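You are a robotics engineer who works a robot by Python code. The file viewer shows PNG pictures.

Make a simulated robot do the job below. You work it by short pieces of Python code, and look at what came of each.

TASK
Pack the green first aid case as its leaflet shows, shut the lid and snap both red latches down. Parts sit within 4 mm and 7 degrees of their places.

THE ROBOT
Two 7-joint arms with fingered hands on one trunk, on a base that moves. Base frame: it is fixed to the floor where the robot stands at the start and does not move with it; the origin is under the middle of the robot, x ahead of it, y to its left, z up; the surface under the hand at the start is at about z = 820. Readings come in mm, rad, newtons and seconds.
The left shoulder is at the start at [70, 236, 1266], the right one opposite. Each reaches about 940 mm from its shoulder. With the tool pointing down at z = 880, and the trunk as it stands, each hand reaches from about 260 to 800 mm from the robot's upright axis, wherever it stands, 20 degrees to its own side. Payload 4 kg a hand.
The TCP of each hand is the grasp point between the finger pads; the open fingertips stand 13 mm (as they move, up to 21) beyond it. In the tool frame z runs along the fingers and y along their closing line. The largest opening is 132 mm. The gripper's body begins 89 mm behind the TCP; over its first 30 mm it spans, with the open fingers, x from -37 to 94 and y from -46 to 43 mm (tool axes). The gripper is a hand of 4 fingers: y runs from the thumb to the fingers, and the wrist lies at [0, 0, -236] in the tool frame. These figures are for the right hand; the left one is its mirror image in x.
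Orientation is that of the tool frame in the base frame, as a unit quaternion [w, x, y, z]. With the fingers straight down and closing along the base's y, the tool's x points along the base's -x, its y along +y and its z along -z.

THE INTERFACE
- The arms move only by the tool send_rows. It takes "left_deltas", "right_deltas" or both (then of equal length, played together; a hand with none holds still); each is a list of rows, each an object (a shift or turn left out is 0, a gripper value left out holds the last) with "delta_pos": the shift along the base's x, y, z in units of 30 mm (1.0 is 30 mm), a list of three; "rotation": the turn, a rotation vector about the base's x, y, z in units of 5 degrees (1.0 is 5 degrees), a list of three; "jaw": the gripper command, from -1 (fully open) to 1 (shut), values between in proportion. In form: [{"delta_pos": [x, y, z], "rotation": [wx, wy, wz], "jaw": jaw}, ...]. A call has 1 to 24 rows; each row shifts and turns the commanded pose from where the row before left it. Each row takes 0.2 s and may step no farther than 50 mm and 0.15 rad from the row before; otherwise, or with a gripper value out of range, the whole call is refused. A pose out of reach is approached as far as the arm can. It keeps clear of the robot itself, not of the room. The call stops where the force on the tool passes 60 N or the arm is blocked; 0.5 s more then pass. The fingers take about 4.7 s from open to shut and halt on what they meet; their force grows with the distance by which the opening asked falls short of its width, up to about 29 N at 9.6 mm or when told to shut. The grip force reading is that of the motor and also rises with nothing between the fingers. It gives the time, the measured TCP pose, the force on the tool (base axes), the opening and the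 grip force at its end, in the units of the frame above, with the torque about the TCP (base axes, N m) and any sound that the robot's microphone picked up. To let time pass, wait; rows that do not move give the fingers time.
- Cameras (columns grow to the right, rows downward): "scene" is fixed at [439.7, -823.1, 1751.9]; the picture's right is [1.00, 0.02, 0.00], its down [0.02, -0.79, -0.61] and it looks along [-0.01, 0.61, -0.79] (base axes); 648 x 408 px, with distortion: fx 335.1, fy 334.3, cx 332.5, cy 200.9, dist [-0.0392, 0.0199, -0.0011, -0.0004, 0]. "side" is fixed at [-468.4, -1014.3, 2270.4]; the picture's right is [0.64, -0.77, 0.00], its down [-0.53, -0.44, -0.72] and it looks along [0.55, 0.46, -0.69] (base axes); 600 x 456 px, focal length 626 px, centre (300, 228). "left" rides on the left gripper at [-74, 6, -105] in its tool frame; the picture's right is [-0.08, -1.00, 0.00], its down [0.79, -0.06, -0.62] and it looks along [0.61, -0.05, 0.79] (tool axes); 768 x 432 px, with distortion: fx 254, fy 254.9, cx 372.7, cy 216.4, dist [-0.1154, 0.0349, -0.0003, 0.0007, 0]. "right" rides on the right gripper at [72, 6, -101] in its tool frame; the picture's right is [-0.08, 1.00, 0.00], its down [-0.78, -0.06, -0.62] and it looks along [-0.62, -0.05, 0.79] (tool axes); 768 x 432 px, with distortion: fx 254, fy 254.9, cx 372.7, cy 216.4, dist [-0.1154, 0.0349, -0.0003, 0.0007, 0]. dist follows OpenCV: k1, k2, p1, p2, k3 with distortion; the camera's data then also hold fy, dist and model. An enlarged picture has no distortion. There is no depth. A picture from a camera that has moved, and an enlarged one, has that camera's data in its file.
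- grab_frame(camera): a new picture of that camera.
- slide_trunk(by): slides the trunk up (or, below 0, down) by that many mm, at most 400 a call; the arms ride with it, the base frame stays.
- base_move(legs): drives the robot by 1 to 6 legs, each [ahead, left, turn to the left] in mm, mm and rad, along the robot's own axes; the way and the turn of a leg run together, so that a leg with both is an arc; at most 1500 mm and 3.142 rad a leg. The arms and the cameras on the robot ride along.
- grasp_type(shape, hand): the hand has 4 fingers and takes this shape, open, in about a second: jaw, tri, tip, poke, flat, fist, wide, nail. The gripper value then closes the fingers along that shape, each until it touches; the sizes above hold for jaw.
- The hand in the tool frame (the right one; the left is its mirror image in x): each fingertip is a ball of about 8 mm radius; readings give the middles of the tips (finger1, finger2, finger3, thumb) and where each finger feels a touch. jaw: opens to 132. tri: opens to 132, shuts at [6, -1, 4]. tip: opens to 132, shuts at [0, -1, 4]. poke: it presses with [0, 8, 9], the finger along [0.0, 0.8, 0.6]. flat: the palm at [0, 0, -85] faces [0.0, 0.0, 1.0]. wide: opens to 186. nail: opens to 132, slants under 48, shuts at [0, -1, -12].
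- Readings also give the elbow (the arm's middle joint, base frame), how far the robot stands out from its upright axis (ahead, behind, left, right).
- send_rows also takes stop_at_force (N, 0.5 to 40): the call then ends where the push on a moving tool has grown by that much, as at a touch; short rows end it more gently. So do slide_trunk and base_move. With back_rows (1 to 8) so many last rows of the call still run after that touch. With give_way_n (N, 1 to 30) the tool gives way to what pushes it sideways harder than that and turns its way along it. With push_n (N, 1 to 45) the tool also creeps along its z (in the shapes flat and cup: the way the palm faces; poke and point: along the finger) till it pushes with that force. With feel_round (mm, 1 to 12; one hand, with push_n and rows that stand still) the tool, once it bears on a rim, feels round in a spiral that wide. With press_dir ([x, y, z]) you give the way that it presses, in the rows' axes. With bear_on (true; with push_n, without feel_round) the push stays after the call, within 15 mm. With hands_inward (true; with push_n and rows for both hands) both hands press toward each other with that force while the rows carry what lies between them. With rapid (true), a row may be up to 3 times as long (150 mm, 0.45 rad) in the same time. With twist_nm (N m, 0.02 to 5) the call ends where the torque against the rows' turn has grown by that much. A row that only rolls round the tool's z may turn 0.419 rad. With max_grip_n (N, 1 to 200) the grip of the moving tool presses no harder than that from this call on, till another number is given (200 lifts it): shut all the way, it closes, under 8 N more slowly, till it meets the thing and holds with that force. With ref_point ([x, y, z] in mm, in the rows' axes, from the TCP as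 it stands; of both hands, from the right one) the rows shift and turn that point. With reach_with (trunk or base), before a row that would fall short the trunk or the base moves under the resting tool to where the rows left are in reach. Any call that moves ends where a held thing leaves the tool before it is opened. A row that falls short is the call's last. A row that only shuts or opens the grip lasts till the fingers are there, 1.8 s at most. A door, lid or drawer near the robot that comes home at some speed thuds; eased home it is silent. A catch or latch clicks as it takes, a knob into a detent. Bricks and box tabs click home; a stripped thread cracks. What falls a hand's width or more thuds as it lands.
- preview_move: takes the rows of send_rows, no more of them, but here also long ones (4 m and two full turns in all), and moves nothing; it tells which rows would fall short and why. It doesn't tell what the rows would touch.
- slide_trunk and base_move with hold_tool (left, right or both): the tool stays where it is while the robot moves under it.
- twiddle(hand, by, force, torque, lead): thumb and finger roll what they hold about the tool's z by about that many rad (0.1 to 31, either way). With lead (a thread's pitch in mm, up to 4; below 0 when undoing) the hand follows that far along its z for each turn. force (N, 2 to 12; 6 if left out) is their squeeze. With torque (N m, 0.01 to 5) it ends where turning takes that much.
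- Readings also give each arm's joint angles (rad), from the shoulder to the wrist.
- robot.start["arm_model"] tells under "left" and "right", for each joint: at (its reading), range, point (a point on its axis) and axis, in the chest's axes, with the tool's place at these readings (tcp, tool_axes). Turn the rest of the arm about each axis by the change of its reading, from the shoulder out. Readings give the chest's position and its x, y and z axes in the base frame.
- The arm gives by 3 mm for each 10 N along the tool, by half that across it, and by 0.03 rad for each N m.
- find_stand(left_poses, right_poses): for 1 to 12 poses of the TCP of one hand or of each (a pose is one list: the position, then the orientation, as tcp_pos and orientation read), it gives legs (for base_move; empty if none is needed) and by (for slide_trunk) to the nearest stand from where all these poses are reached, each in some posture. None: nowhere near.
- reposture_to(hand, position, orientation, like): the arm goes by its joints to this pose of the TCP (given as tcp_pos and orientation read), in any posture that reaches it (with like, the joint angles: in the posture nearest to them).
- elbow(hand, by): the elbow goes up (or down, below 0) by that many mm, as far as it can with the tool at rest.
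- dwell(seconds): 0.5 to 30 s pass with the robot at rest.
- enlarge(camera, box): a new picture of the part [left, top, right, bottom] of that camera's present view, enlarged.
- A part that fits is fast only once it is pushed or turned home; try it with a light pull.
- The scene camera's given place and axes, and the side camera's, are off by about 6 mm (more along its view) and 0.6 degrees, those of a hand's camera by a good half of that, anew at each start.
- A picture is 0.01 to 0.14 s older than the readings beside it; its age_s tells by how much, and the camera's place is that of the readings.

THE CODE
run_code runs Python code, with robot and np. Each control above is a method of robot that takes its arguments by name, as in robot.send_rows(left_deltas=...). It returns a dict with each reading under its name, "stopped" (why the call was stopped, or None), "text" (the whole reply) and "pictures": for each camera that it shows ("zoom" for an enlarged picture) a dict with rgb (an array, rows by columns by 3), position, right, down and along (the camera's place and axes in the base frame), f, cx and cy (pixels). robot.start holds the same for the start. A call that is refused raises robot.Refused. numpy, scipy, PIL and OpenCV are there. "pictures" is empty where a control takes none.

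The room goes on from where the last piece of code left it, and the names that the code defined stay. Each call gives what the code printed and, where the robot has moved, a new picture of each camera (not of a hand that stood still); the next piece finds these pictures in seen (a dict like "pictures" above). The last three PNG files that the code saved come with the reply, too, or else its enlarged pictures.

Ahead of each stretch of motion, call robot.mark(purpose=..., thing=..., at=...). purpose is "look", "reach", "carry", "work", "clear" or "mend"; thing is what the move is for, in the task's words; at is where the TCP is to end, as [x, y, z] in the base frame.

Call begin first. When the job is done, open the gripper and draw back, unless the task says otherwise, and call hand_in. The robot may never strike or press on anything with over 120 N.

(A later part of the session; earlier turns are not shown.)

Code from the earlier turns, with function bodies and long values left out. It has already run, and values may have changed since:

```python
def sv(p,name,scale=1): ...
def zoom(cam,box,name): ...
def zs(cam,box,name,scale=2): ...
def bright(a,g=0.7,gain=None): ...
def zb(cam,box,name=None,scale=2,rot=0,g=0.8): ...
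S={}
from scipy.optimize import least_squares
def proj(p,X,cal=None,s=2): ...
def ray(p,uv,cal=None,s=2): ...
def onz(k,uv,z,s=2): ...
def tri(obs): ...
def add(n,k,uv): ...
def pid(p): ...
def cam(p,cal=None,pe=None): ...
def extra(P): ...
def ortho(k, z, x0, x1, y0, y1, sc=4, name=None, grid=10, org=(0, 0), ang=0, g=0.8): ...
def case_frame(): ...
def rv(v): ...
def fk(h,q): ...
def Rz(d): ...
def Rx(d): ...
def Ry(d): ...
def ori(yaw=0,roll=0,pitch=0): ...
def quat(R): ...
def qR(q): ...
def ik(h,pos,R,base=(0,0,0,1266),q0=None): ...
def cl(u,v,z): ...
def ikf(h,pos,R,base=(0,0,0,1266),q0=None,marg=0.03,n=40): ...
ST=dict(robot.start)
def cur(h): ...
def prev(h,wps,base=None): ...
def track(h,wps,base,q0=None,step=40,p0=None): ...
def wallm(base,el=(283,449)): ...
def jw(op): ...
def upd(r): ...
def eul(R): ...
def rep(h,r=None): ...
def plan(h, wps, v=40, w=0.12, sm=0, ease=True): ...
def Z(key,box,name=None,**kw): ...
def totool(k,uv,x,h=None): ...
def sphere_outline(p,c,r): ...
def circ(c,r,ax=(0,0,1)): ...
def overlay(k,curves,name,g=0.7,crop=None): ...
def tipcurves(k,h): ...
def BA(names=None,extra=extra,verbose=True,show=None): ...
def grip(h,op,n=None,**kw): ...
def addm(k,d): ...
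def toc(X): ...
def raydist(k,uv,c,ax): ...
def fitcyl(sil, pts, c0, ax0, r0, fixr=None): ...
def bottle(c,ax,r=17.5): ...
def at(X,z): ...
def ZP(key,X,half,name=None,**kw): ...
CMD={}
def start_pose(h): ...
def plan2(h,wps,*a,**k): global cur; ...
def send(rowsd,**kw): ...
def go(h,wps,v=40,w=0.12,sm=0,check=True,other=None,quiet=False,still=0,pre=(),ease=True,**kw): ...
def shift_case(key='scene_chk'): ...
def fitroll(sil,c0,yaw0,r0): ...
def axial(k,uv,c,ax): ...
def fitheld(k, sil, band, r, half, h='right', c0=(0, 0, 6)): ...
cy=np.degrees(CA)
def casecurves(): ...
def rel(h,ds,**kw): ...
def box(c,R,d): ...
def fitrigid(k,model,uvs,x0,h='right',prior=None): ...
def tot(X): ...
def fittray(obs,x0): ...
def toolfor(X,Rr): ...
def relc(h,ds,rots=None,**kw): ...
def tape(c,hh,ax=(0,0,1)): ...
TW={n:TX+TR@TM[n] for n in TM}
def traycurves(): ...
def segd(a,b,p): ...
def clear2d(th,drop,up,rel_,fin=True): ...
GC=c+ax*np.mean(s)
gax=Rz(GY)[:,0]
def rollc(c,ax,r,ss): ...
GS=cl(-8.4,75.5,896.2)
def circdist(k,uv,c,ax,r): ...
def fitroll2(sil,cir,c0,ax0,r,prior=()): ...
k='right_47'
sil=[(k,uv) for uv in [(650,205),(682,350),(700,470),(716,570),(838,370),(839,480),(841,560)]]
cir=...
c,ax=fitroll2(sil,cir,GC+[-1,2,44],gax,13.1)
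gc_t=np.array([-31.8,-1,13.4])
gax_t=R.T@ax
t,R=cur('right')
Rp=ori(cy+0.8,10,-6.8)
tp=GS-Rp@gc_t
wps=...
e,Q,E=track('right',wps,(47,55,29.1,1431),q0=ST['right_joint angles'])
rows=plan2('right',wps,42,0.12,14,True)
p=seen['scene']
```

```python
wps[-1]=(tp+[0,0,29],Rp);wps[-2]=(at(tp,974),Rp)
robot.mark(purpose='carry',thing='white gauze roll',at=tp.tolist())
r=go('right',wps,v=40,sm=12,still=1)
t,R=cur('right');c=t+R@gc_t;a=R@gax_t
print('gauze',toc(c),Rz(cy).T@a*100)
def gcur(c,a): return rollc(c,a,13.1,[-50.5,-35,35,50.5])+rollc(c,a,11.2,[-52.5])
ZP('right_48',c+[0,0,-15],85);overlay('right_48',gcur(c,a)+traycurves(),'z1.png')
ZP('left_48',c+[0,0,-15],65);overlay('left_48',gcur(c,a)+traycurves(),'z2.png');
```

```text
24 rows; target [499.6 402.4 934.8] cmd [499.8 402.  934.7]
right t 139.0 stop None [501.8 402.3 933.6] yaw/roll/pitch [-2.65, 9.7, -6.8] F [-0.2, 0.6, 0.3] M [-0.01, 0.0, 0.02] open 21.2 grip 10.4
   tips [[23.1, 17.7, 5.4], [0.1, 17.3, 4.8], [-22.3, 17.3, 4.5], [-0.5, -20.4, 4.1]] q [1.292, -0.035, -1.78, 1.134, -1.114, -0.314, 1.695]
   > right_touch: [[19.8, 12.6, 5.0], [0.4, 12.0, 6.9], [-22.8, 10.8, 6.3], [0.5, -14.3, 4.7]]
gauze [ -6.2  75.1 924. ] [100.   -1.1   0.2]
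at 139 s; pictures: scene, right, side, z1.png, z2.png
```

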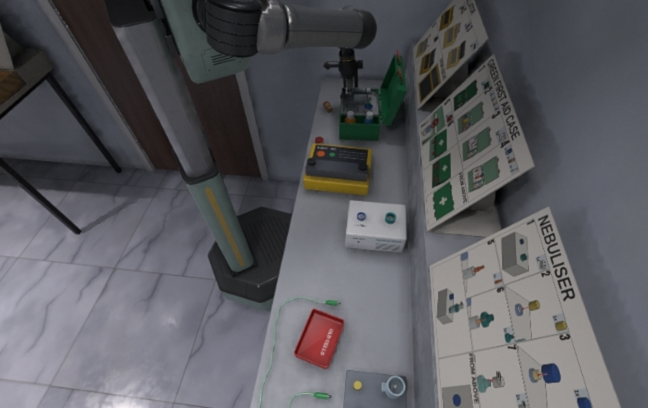

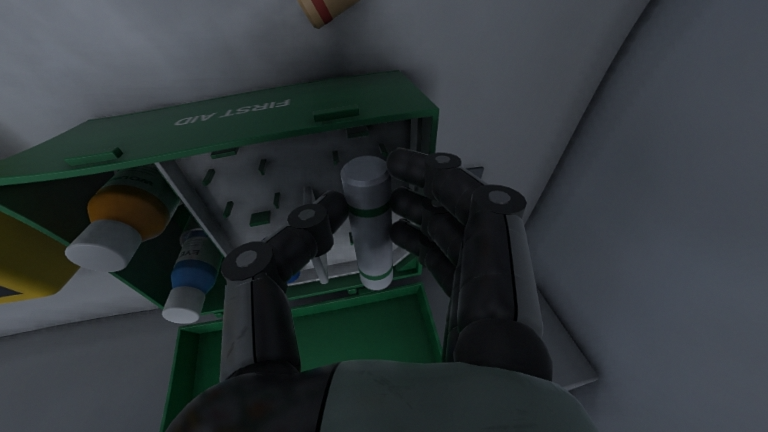

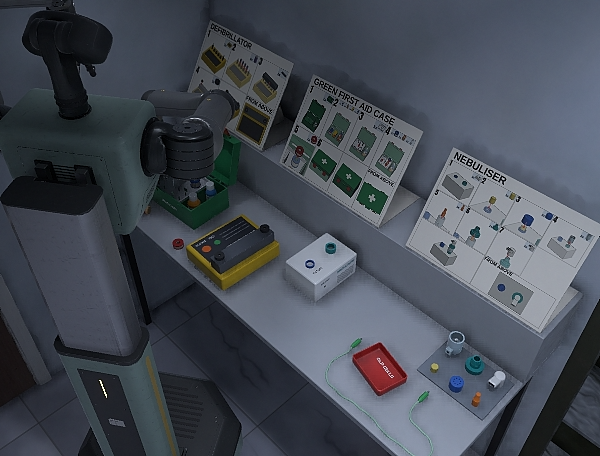

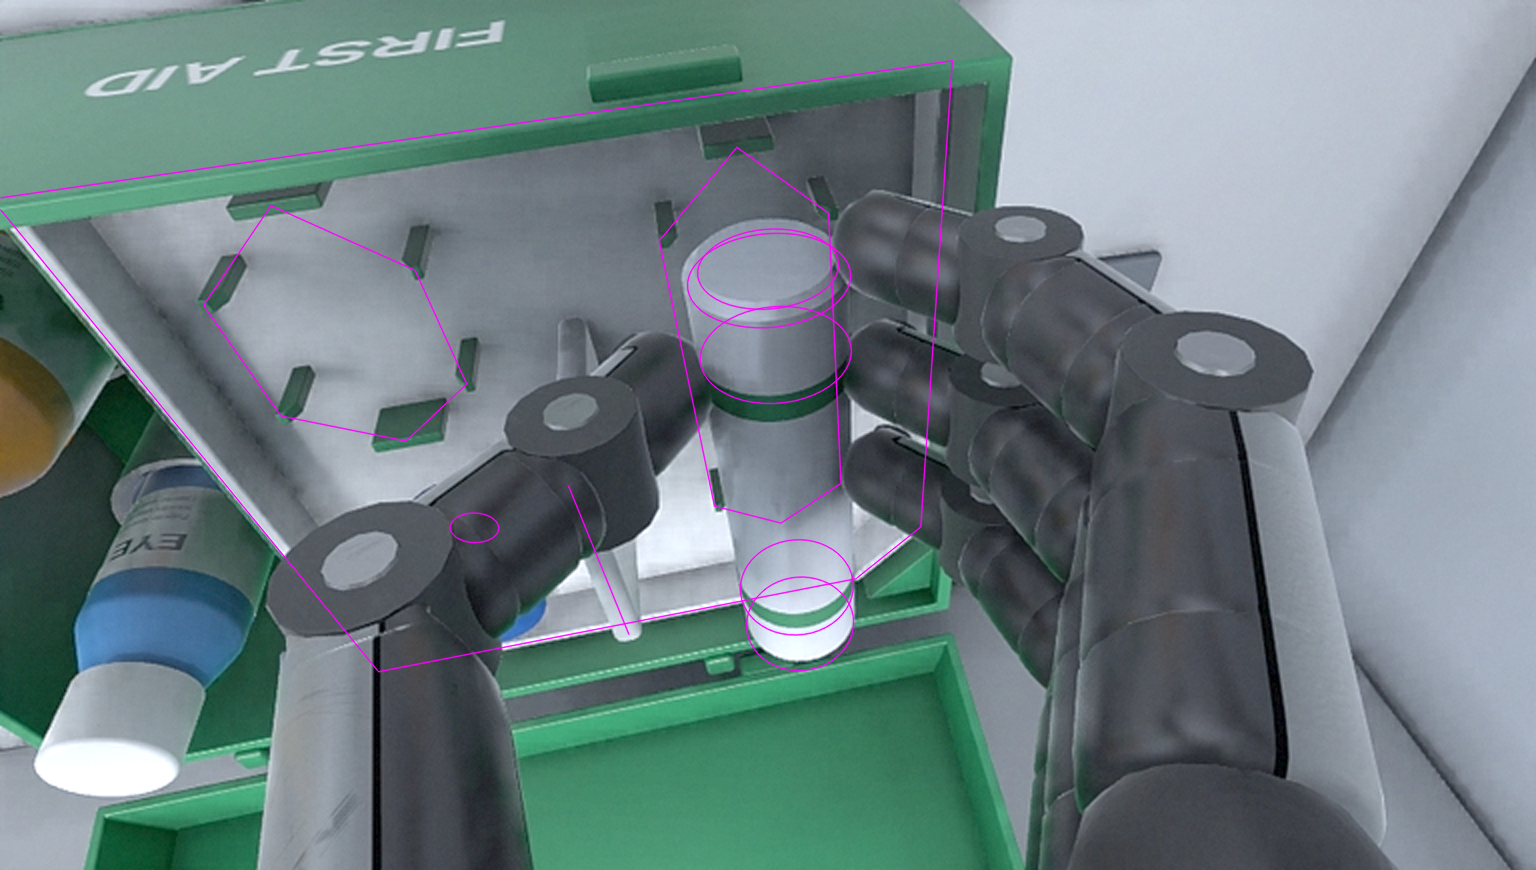

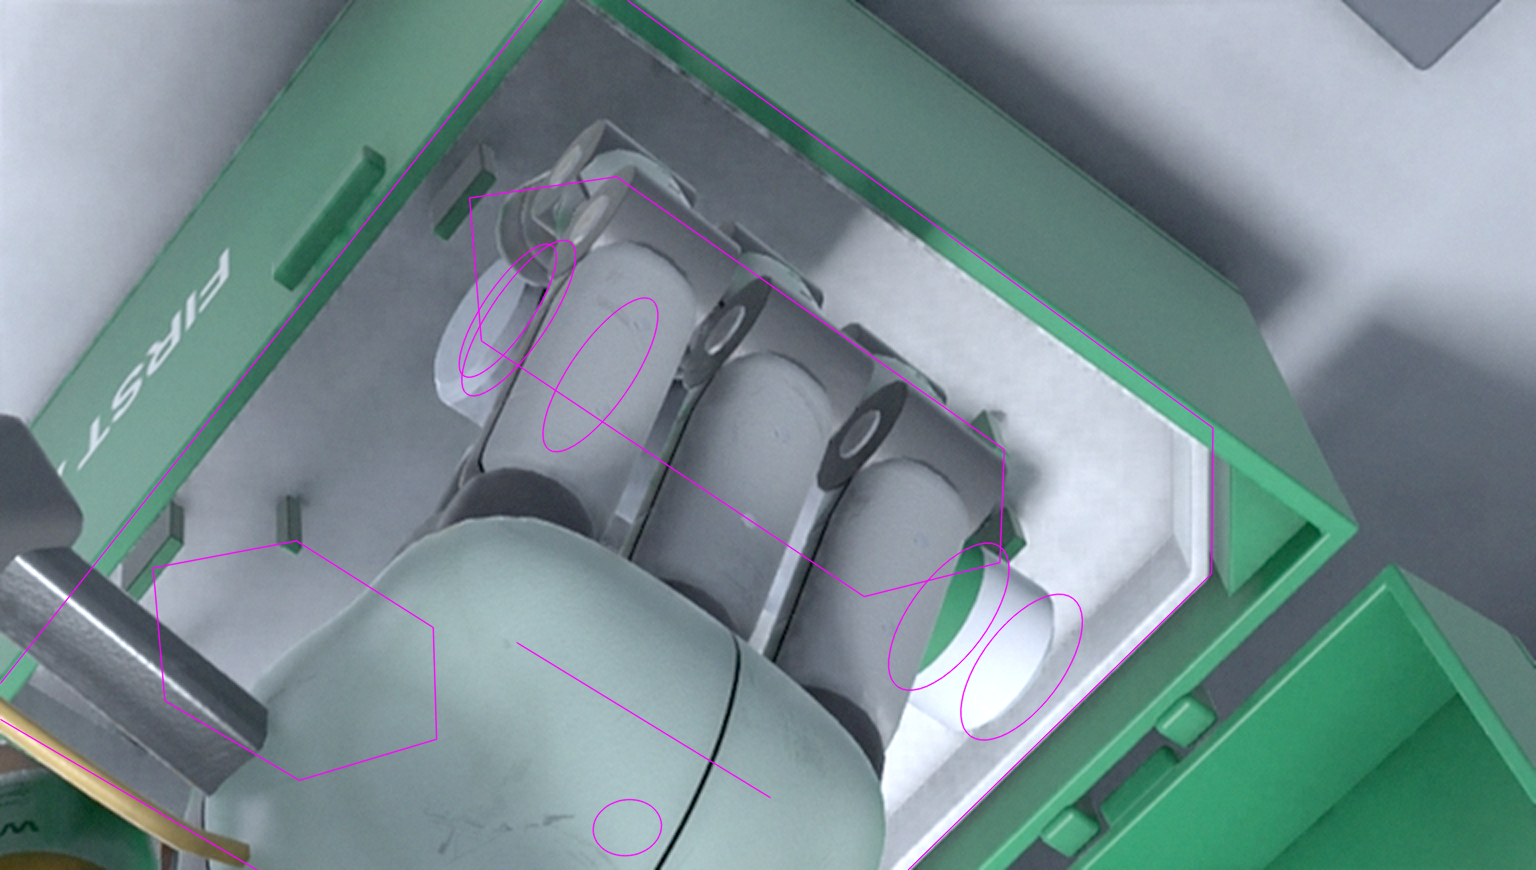

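```python
def reg(k,obs,w=0.15,pts=None):
    # shift the camera so that known points fall on their pixels
    p=S[k];p.setdefault('position0',np.array(p['position'],float))
    def res(x):
        p['position']=p['position0']+x;e=[]
        for n,uv in obs.items():
            X=(pts or TW)[n] if isinstance(n,str) else np.array(n);pos,Rc=cam(p)
            e+=list((proj(p,X)-uv)*((X-pos)@Rc)[2]/(2*p['f']))
        return e+list(w*x)
    o=least_squares(res,np.zeros(3),diff_step=None);res(o.x);print(k,'shift',o.x,'res',np.round(o.fun[:-3],1).tolist());return o.x
reg('right_48',dict(G_sF=(738,148),G_FR=(669,242),G_FL=(830,216),G_BR=(719,507),B_FR=(208,305),B_FL=(413,273),B_BR=(285,418),B_BL=(466,387),B_sF=(274,207),B_sB=(409,440)))
reg('left_48',dict(G_sF=(465,205),B_FL=(289,542),G_BL=(994,446)))
k='right_48';l='left_48'
sil=[(k,(682,274)),(k,(714,420)),(k,(738,570)),(k,(853,540)),(l,(470,421)),(l,(1020,578)),(l,(950,722))]
cir=[(k,(765,219),-52.5,11.2),(k,(692,268),-52.5,11.2),(k,(755,300),-52.5,11.2),(k,(775,396),-35,13.2),(k,(797,628),35,13.2),(k,(800,661),50.5,13.1),(k,(760,317),-50.5,13.1),
 (l,(1054,620),50.5,13.1),(l,(1033,682),50.5,13.1),(l,(995,718),50.5,13.1),(l,(982,570),35,13.2),(l,(955,635),35,13.2),(l,(436,355),-52.5,11.2),(l,(460,303),-52.5,11.2),(l,(490,268),-52.5,11.2)]
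c2,a2=fitroll2(sil,cir,c,a,13.1)
print(toc(c2),Rz(cy).T@a2*100,R.T@(c2-t))
overlay(k,gcur(c2,a2)+traycurves(),'z1.png');overlay(l,gcur(c2,a2)+traycurves(),'z2.png');sv(bright(S[l]['rgb'],0.7),'z3.png',2)
```

```text
right_48 shift [-0.1 -0.5 -0.4] res [0.4, 0.1, -1.3, 0.0, 0.4, -0.3, -0.5, 0.1, -0.3, 0.3, 0.9, -0.2, -0.3, -0.1, 0.7, -0.3, 0.0, -0.0, -0.1, 0.5]
left_48 shift [0.  1.7 2.1] res [-0.4, -0.7, 0.3, -0.1, 0.2, 0.7]
[-0.1, -1.0, -0.3, 0.1, 1.0, -1.1, -0.7, -0.0, -0.1, 0.2, 0.1, 0.0, 0.4, 0.5, 0.5, -0.4, -0.1, 0.3, -0.1, 0.1, 0.3, 0.6]
[ -8.7  74.4 923.6] [100.   -0.3  -1.3] [-29.3  -1.8  13.4]
at 139 s; pictures: z1.png, z2.png, z3.png
```

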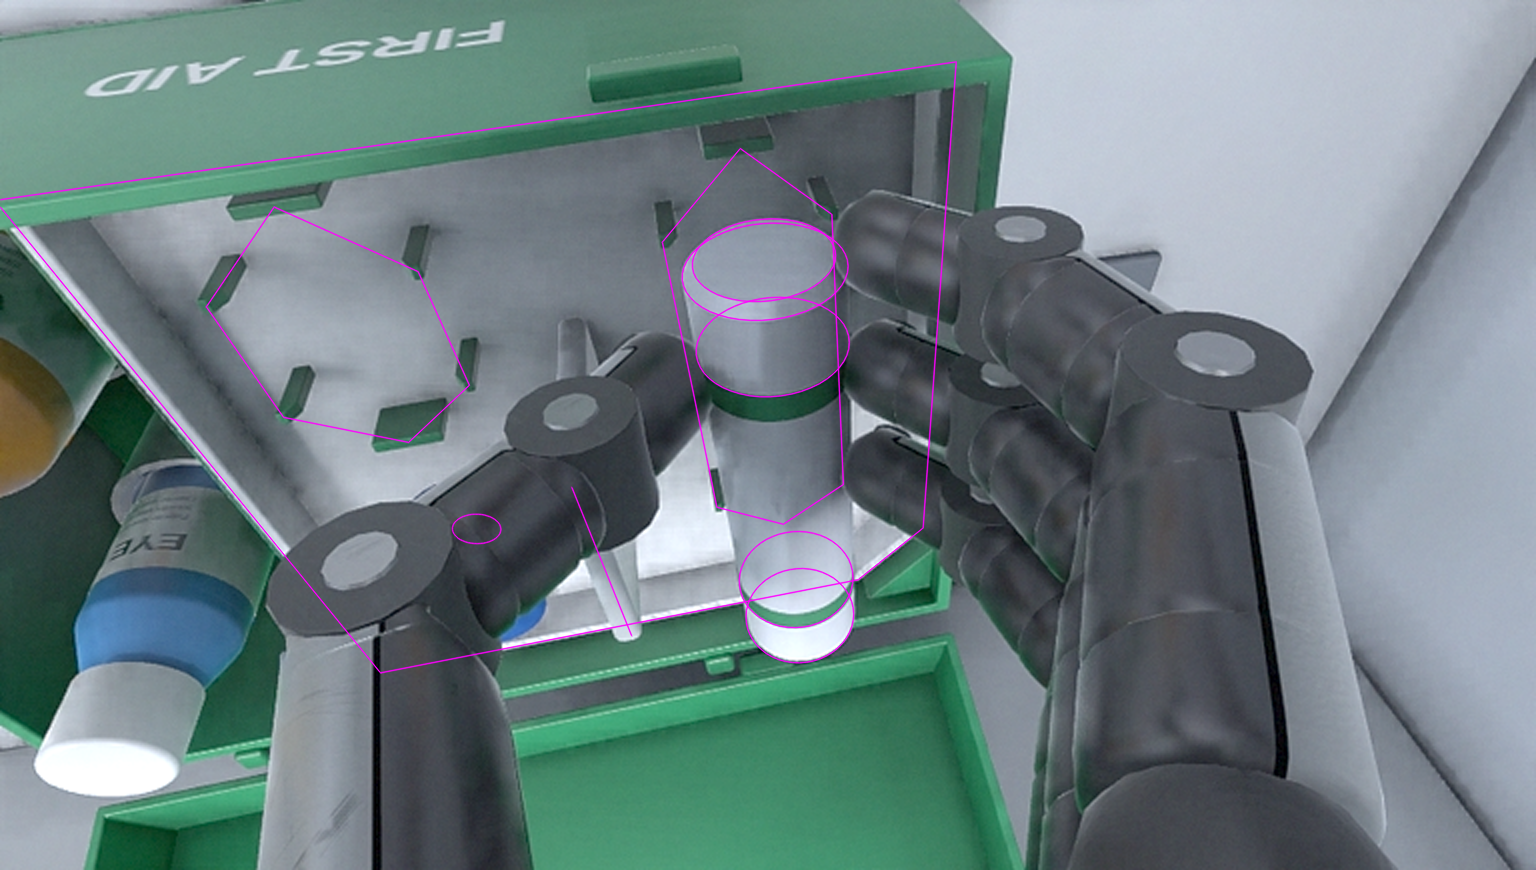

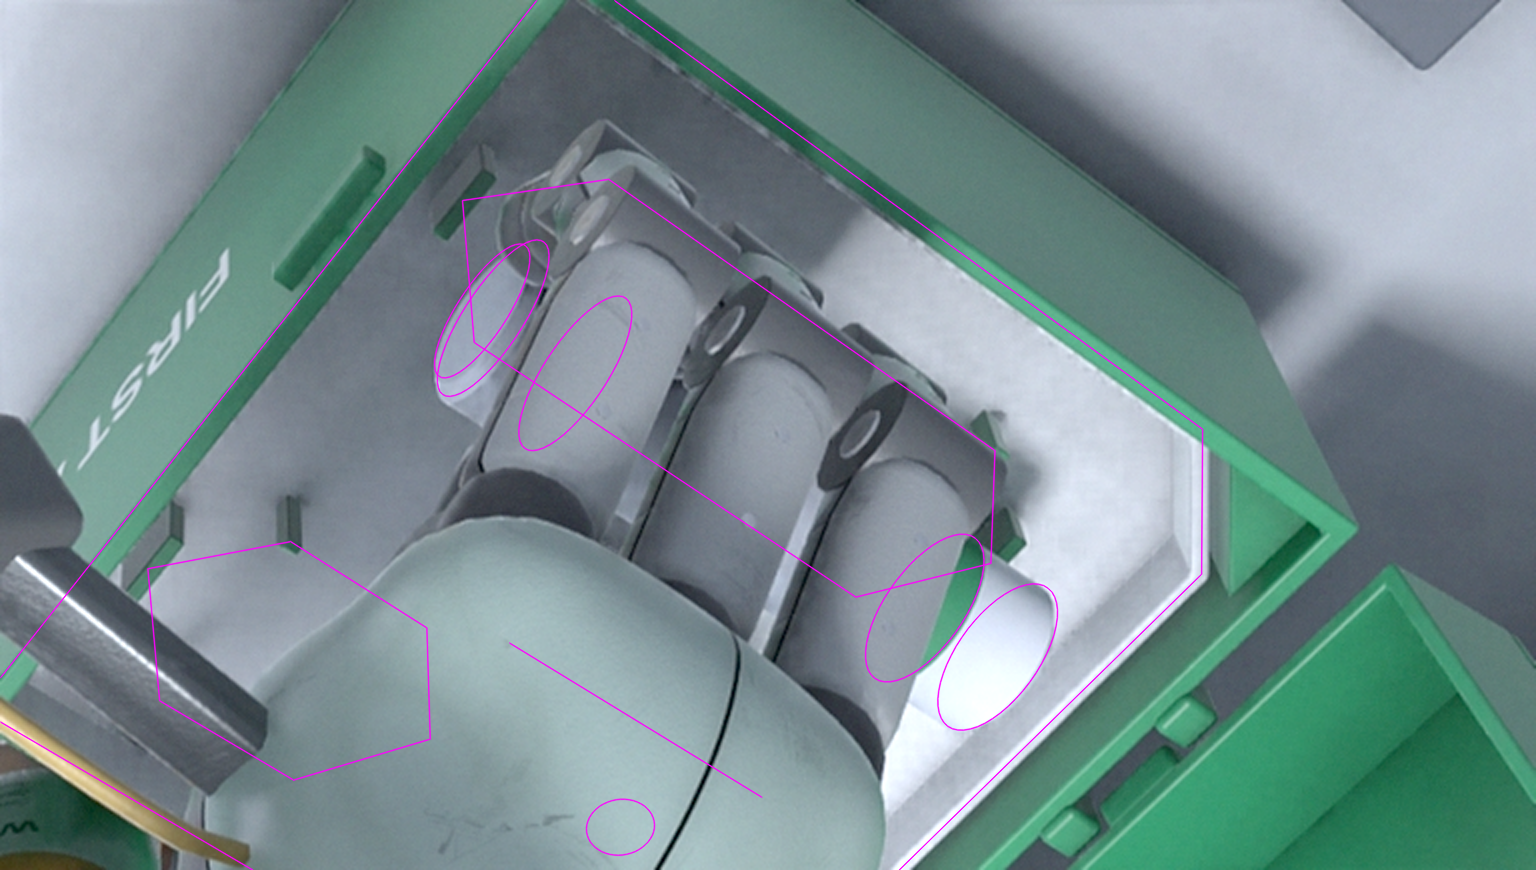

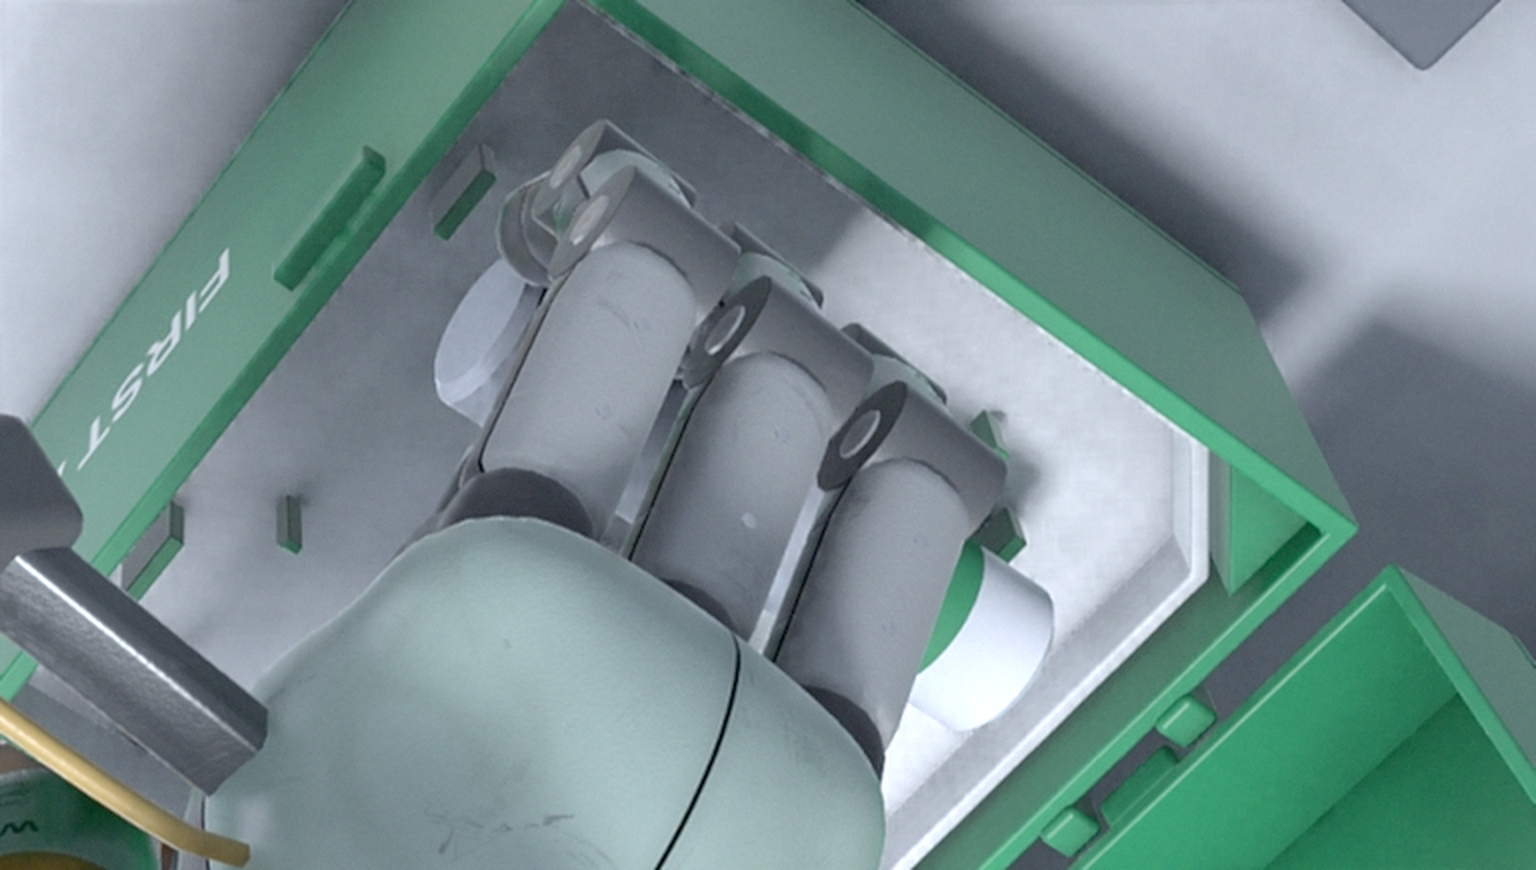

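```python
gc_t=R.T@(c2-t);gax_t=R.T@a2
r=relc('right',[(0.6,0.5,-6),(0.6,0.5,-7),(0,0,-4.5),(0,0,0)])
t,R=cur('right');c=t+R@gc_t;a=R@gax_t
print('gauze',toc(c),Rz(cy).T@a*100,CMD)
ZP('right_49',c+[0,0,-5],70);overlay('right_49',gcur(c,a)+traycurves(),'z1.png')
ZP('left_49',c+[0,0,-5],60);overlay('left_49',gcur(c,a)+traycurves(),'z2.png');sv(bright(S['left_49']['rgb'],0.7),'z3.png',2)
```

```text
right t 140.1 stop None [502.4 401.7 917.8] yaw/roll/pitch [-2.53, 9.81, -6.81] F [-0.7, -0.3, -0.1] M [-0.01, -0.03, 0.01] open 21.2 grip 10.4
   tips [[23.1, 17.7, 5.4], [0.1, 17.3, 4.8], [-22.3, 17.3, 4.5], [-0.5, -20.4, 4.1]] q [1.265, -0.045, -1.796, 1.093, -1.08, -0.316, 1.663]
   > right_touch: [[20.6, 13.5, 4.9], [-0.5, 11.8, 7.5], [-23.0, 11.1, 7.8], [-0.3, -13.7, 4.6]]
gauze [ -8.   73.9 907.8] [100.   -0.1  -1.3] {'right': array([501.1, 403. , 917.2])}
at 140 s; pictures: scene, right, side, z1.png, z2.png, z3.png
```

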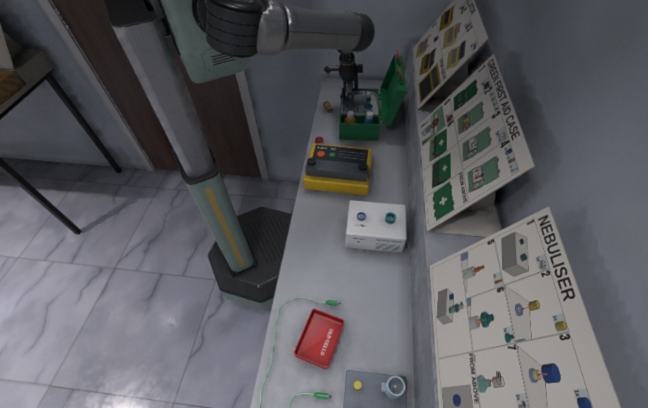

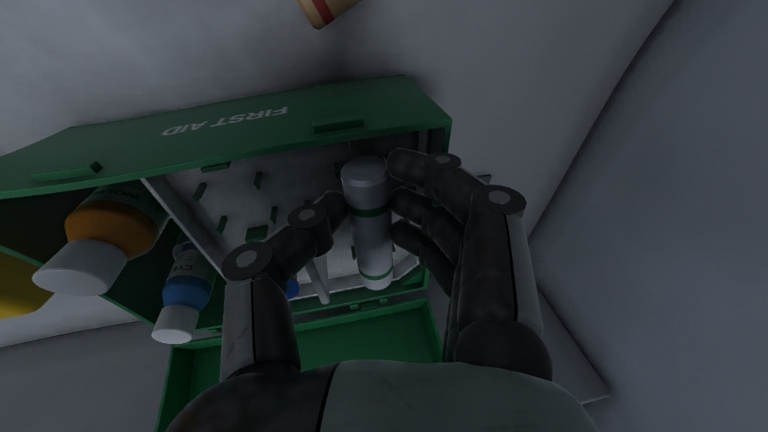

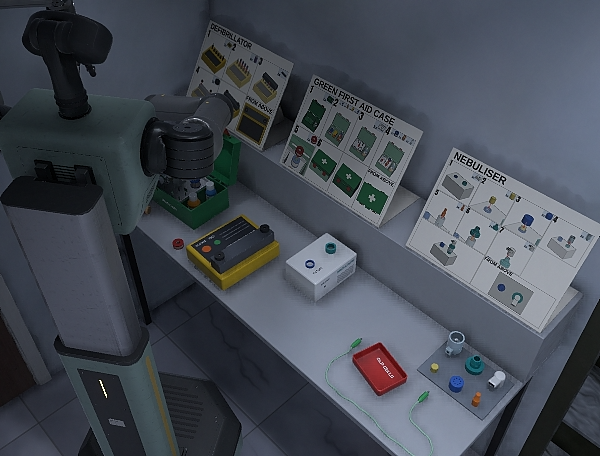

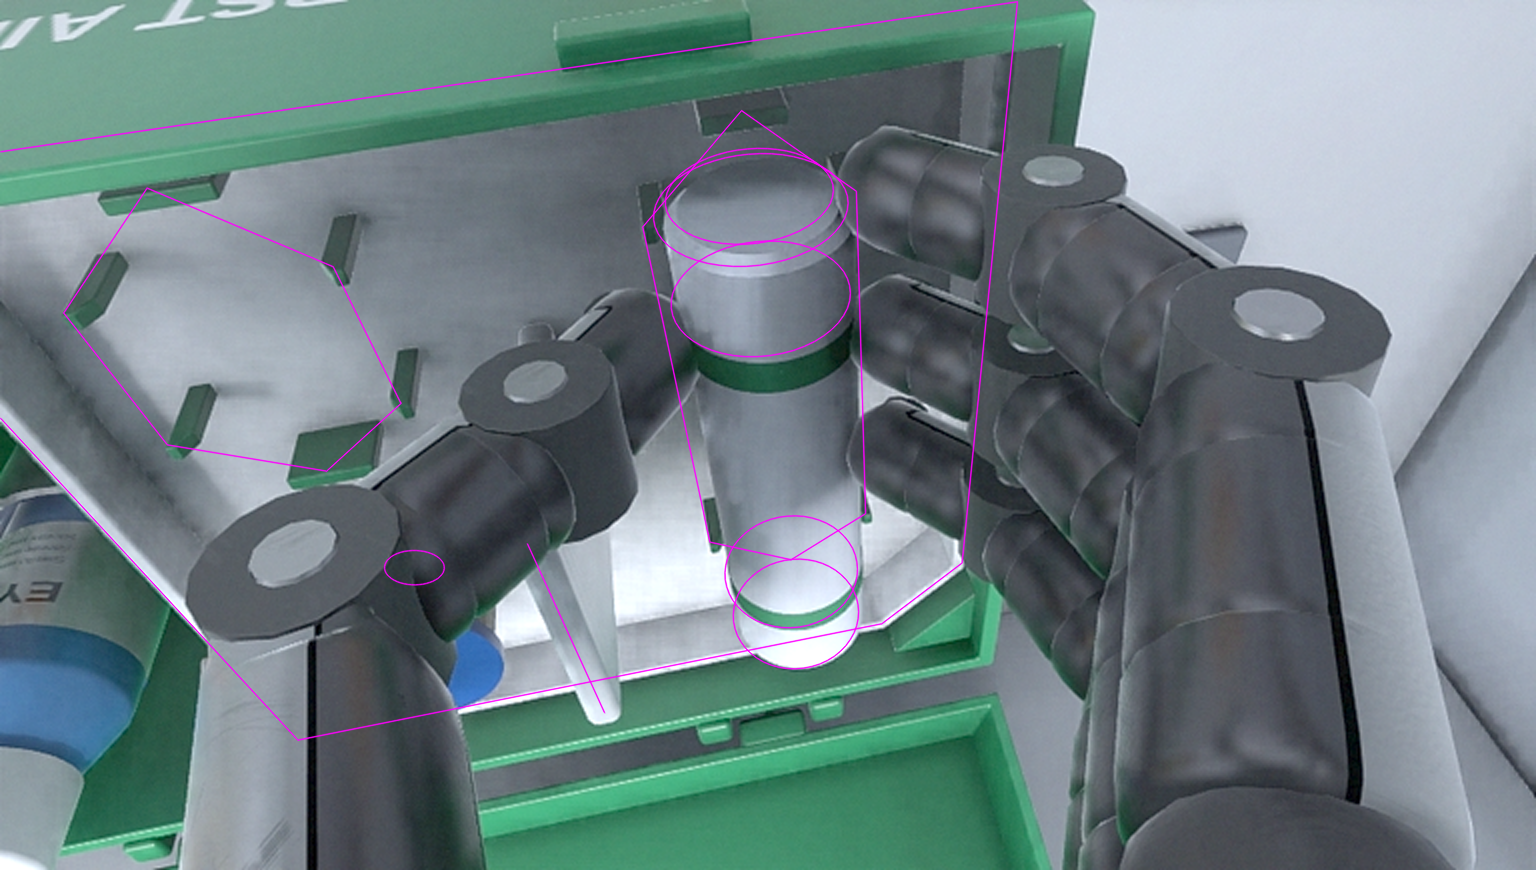

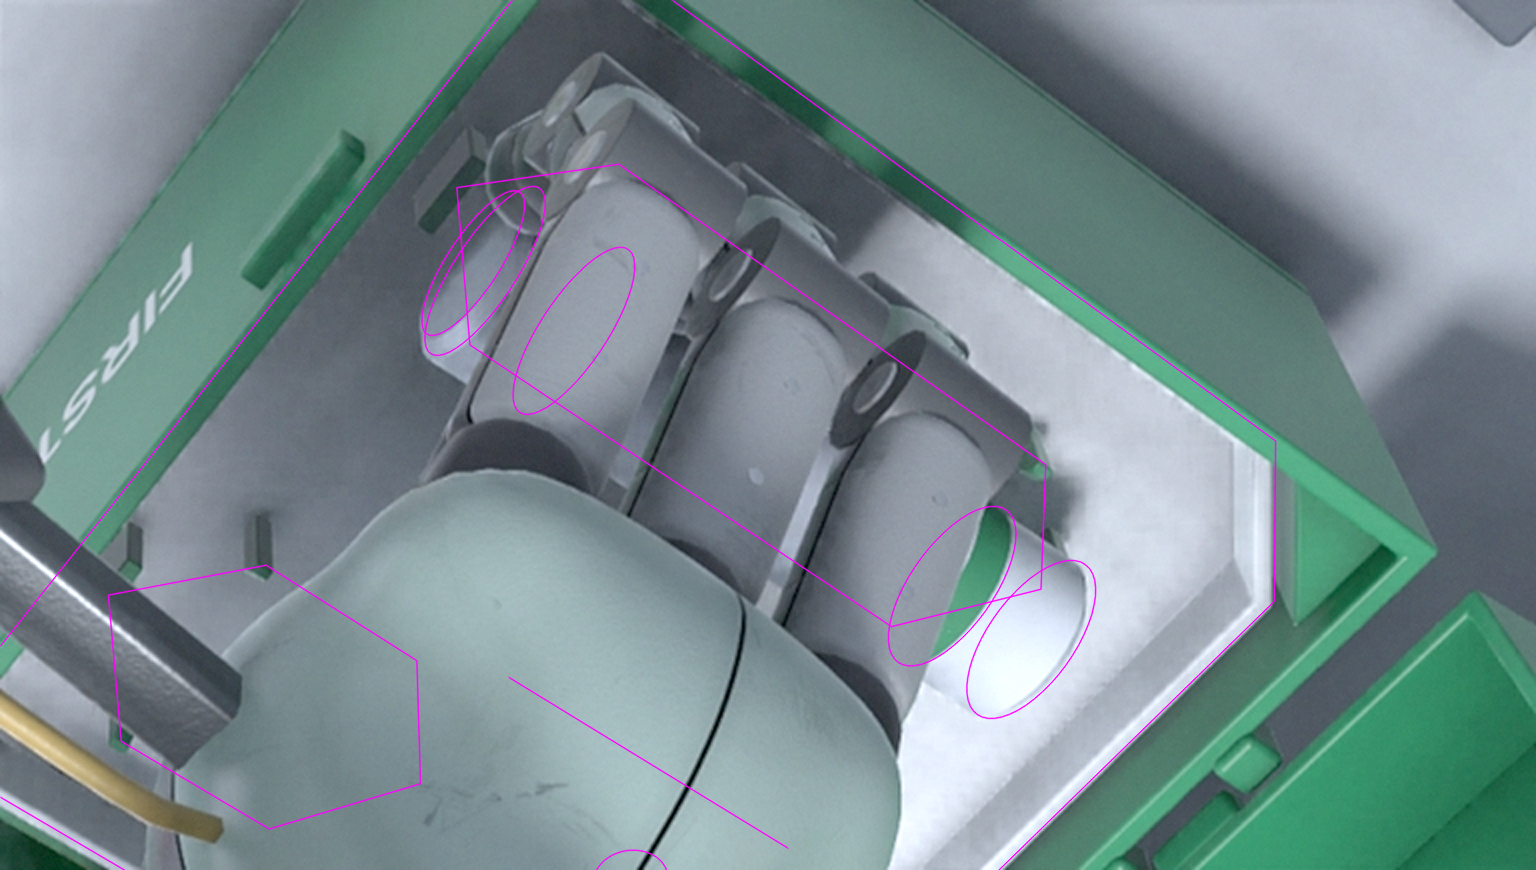

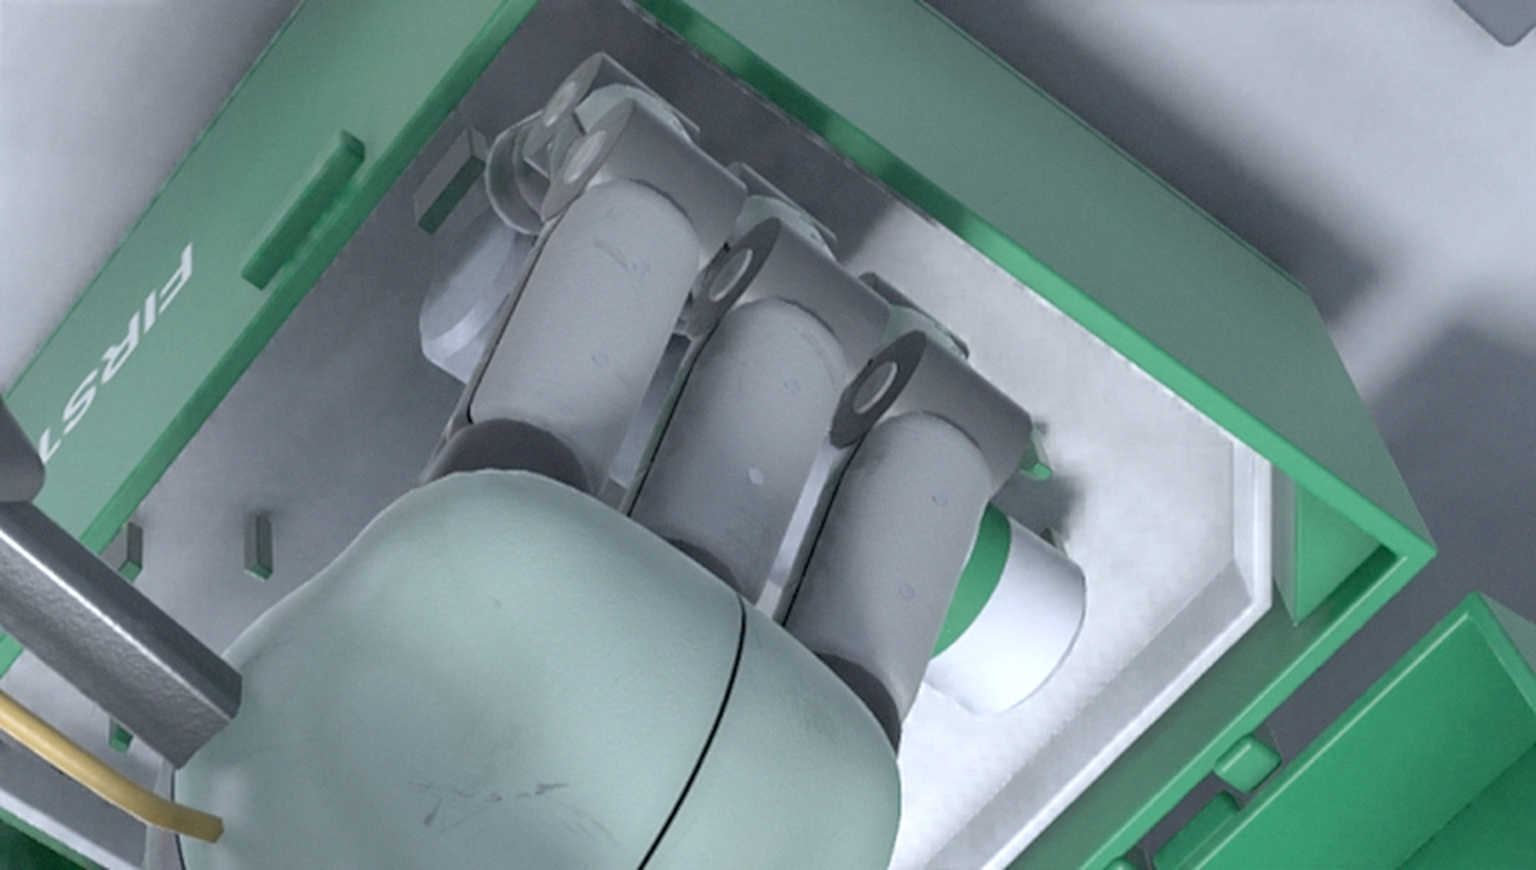

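```python
r=relc('right',[(0,0.5,-2.5),(0,0.2,-3),(0,0,-3),(0,0,-2.5),(0,0,0)],stop_at_force=2.5)
t,R=cur('right');c=t+R@gc_t;a=R@gax_t
print('gauze',toc(c),Rz(cy).T@a*100,CMD)
ZP('right_50',c+[0,0,0],70);overlay('right_50',gcur(c,a)+traycurves(),'z1.png')
ZP('left_50',c+[0,0,0],60);overlay('left_50',gcur(c,a)+traycurves(),'z2.png');sv(bright(S['left_50']['rgb'],0.7),'z3.png',2)
```

```text
right t 141.5 stop None [502.6 404.  906.6] yaw/roll/pitch [-2.53, 9.69, -6.81] F [-0.7, 0.6, 0.3] M [0.02, 0.01, 0.02] open 21.2 grip 9.9
   tips [[23.1, 17.7, 5.4], [0.1, 17.3, 4.8], [-22.3, 17.3, 4.5], [-0.5, -20.4, 4.1]] q [1.248, -0.058, -1.805, 1.059, -1.059, -0.314, 1.642]
   > right_touch: [[20.0, 13.0, 5.3], [0.6, 11.9, 6.9], [-23.3, 10.4, 7.6], [0.2, -13.7, 5.1]]
gauze [ -8.   76.2 896.6] [100.   -0.1  -1.3] {'right': array([501.1, 403.7, 906.2])}
at 142 s; pictures: scene, right, side, z1.png, z2.png, z3.png
```

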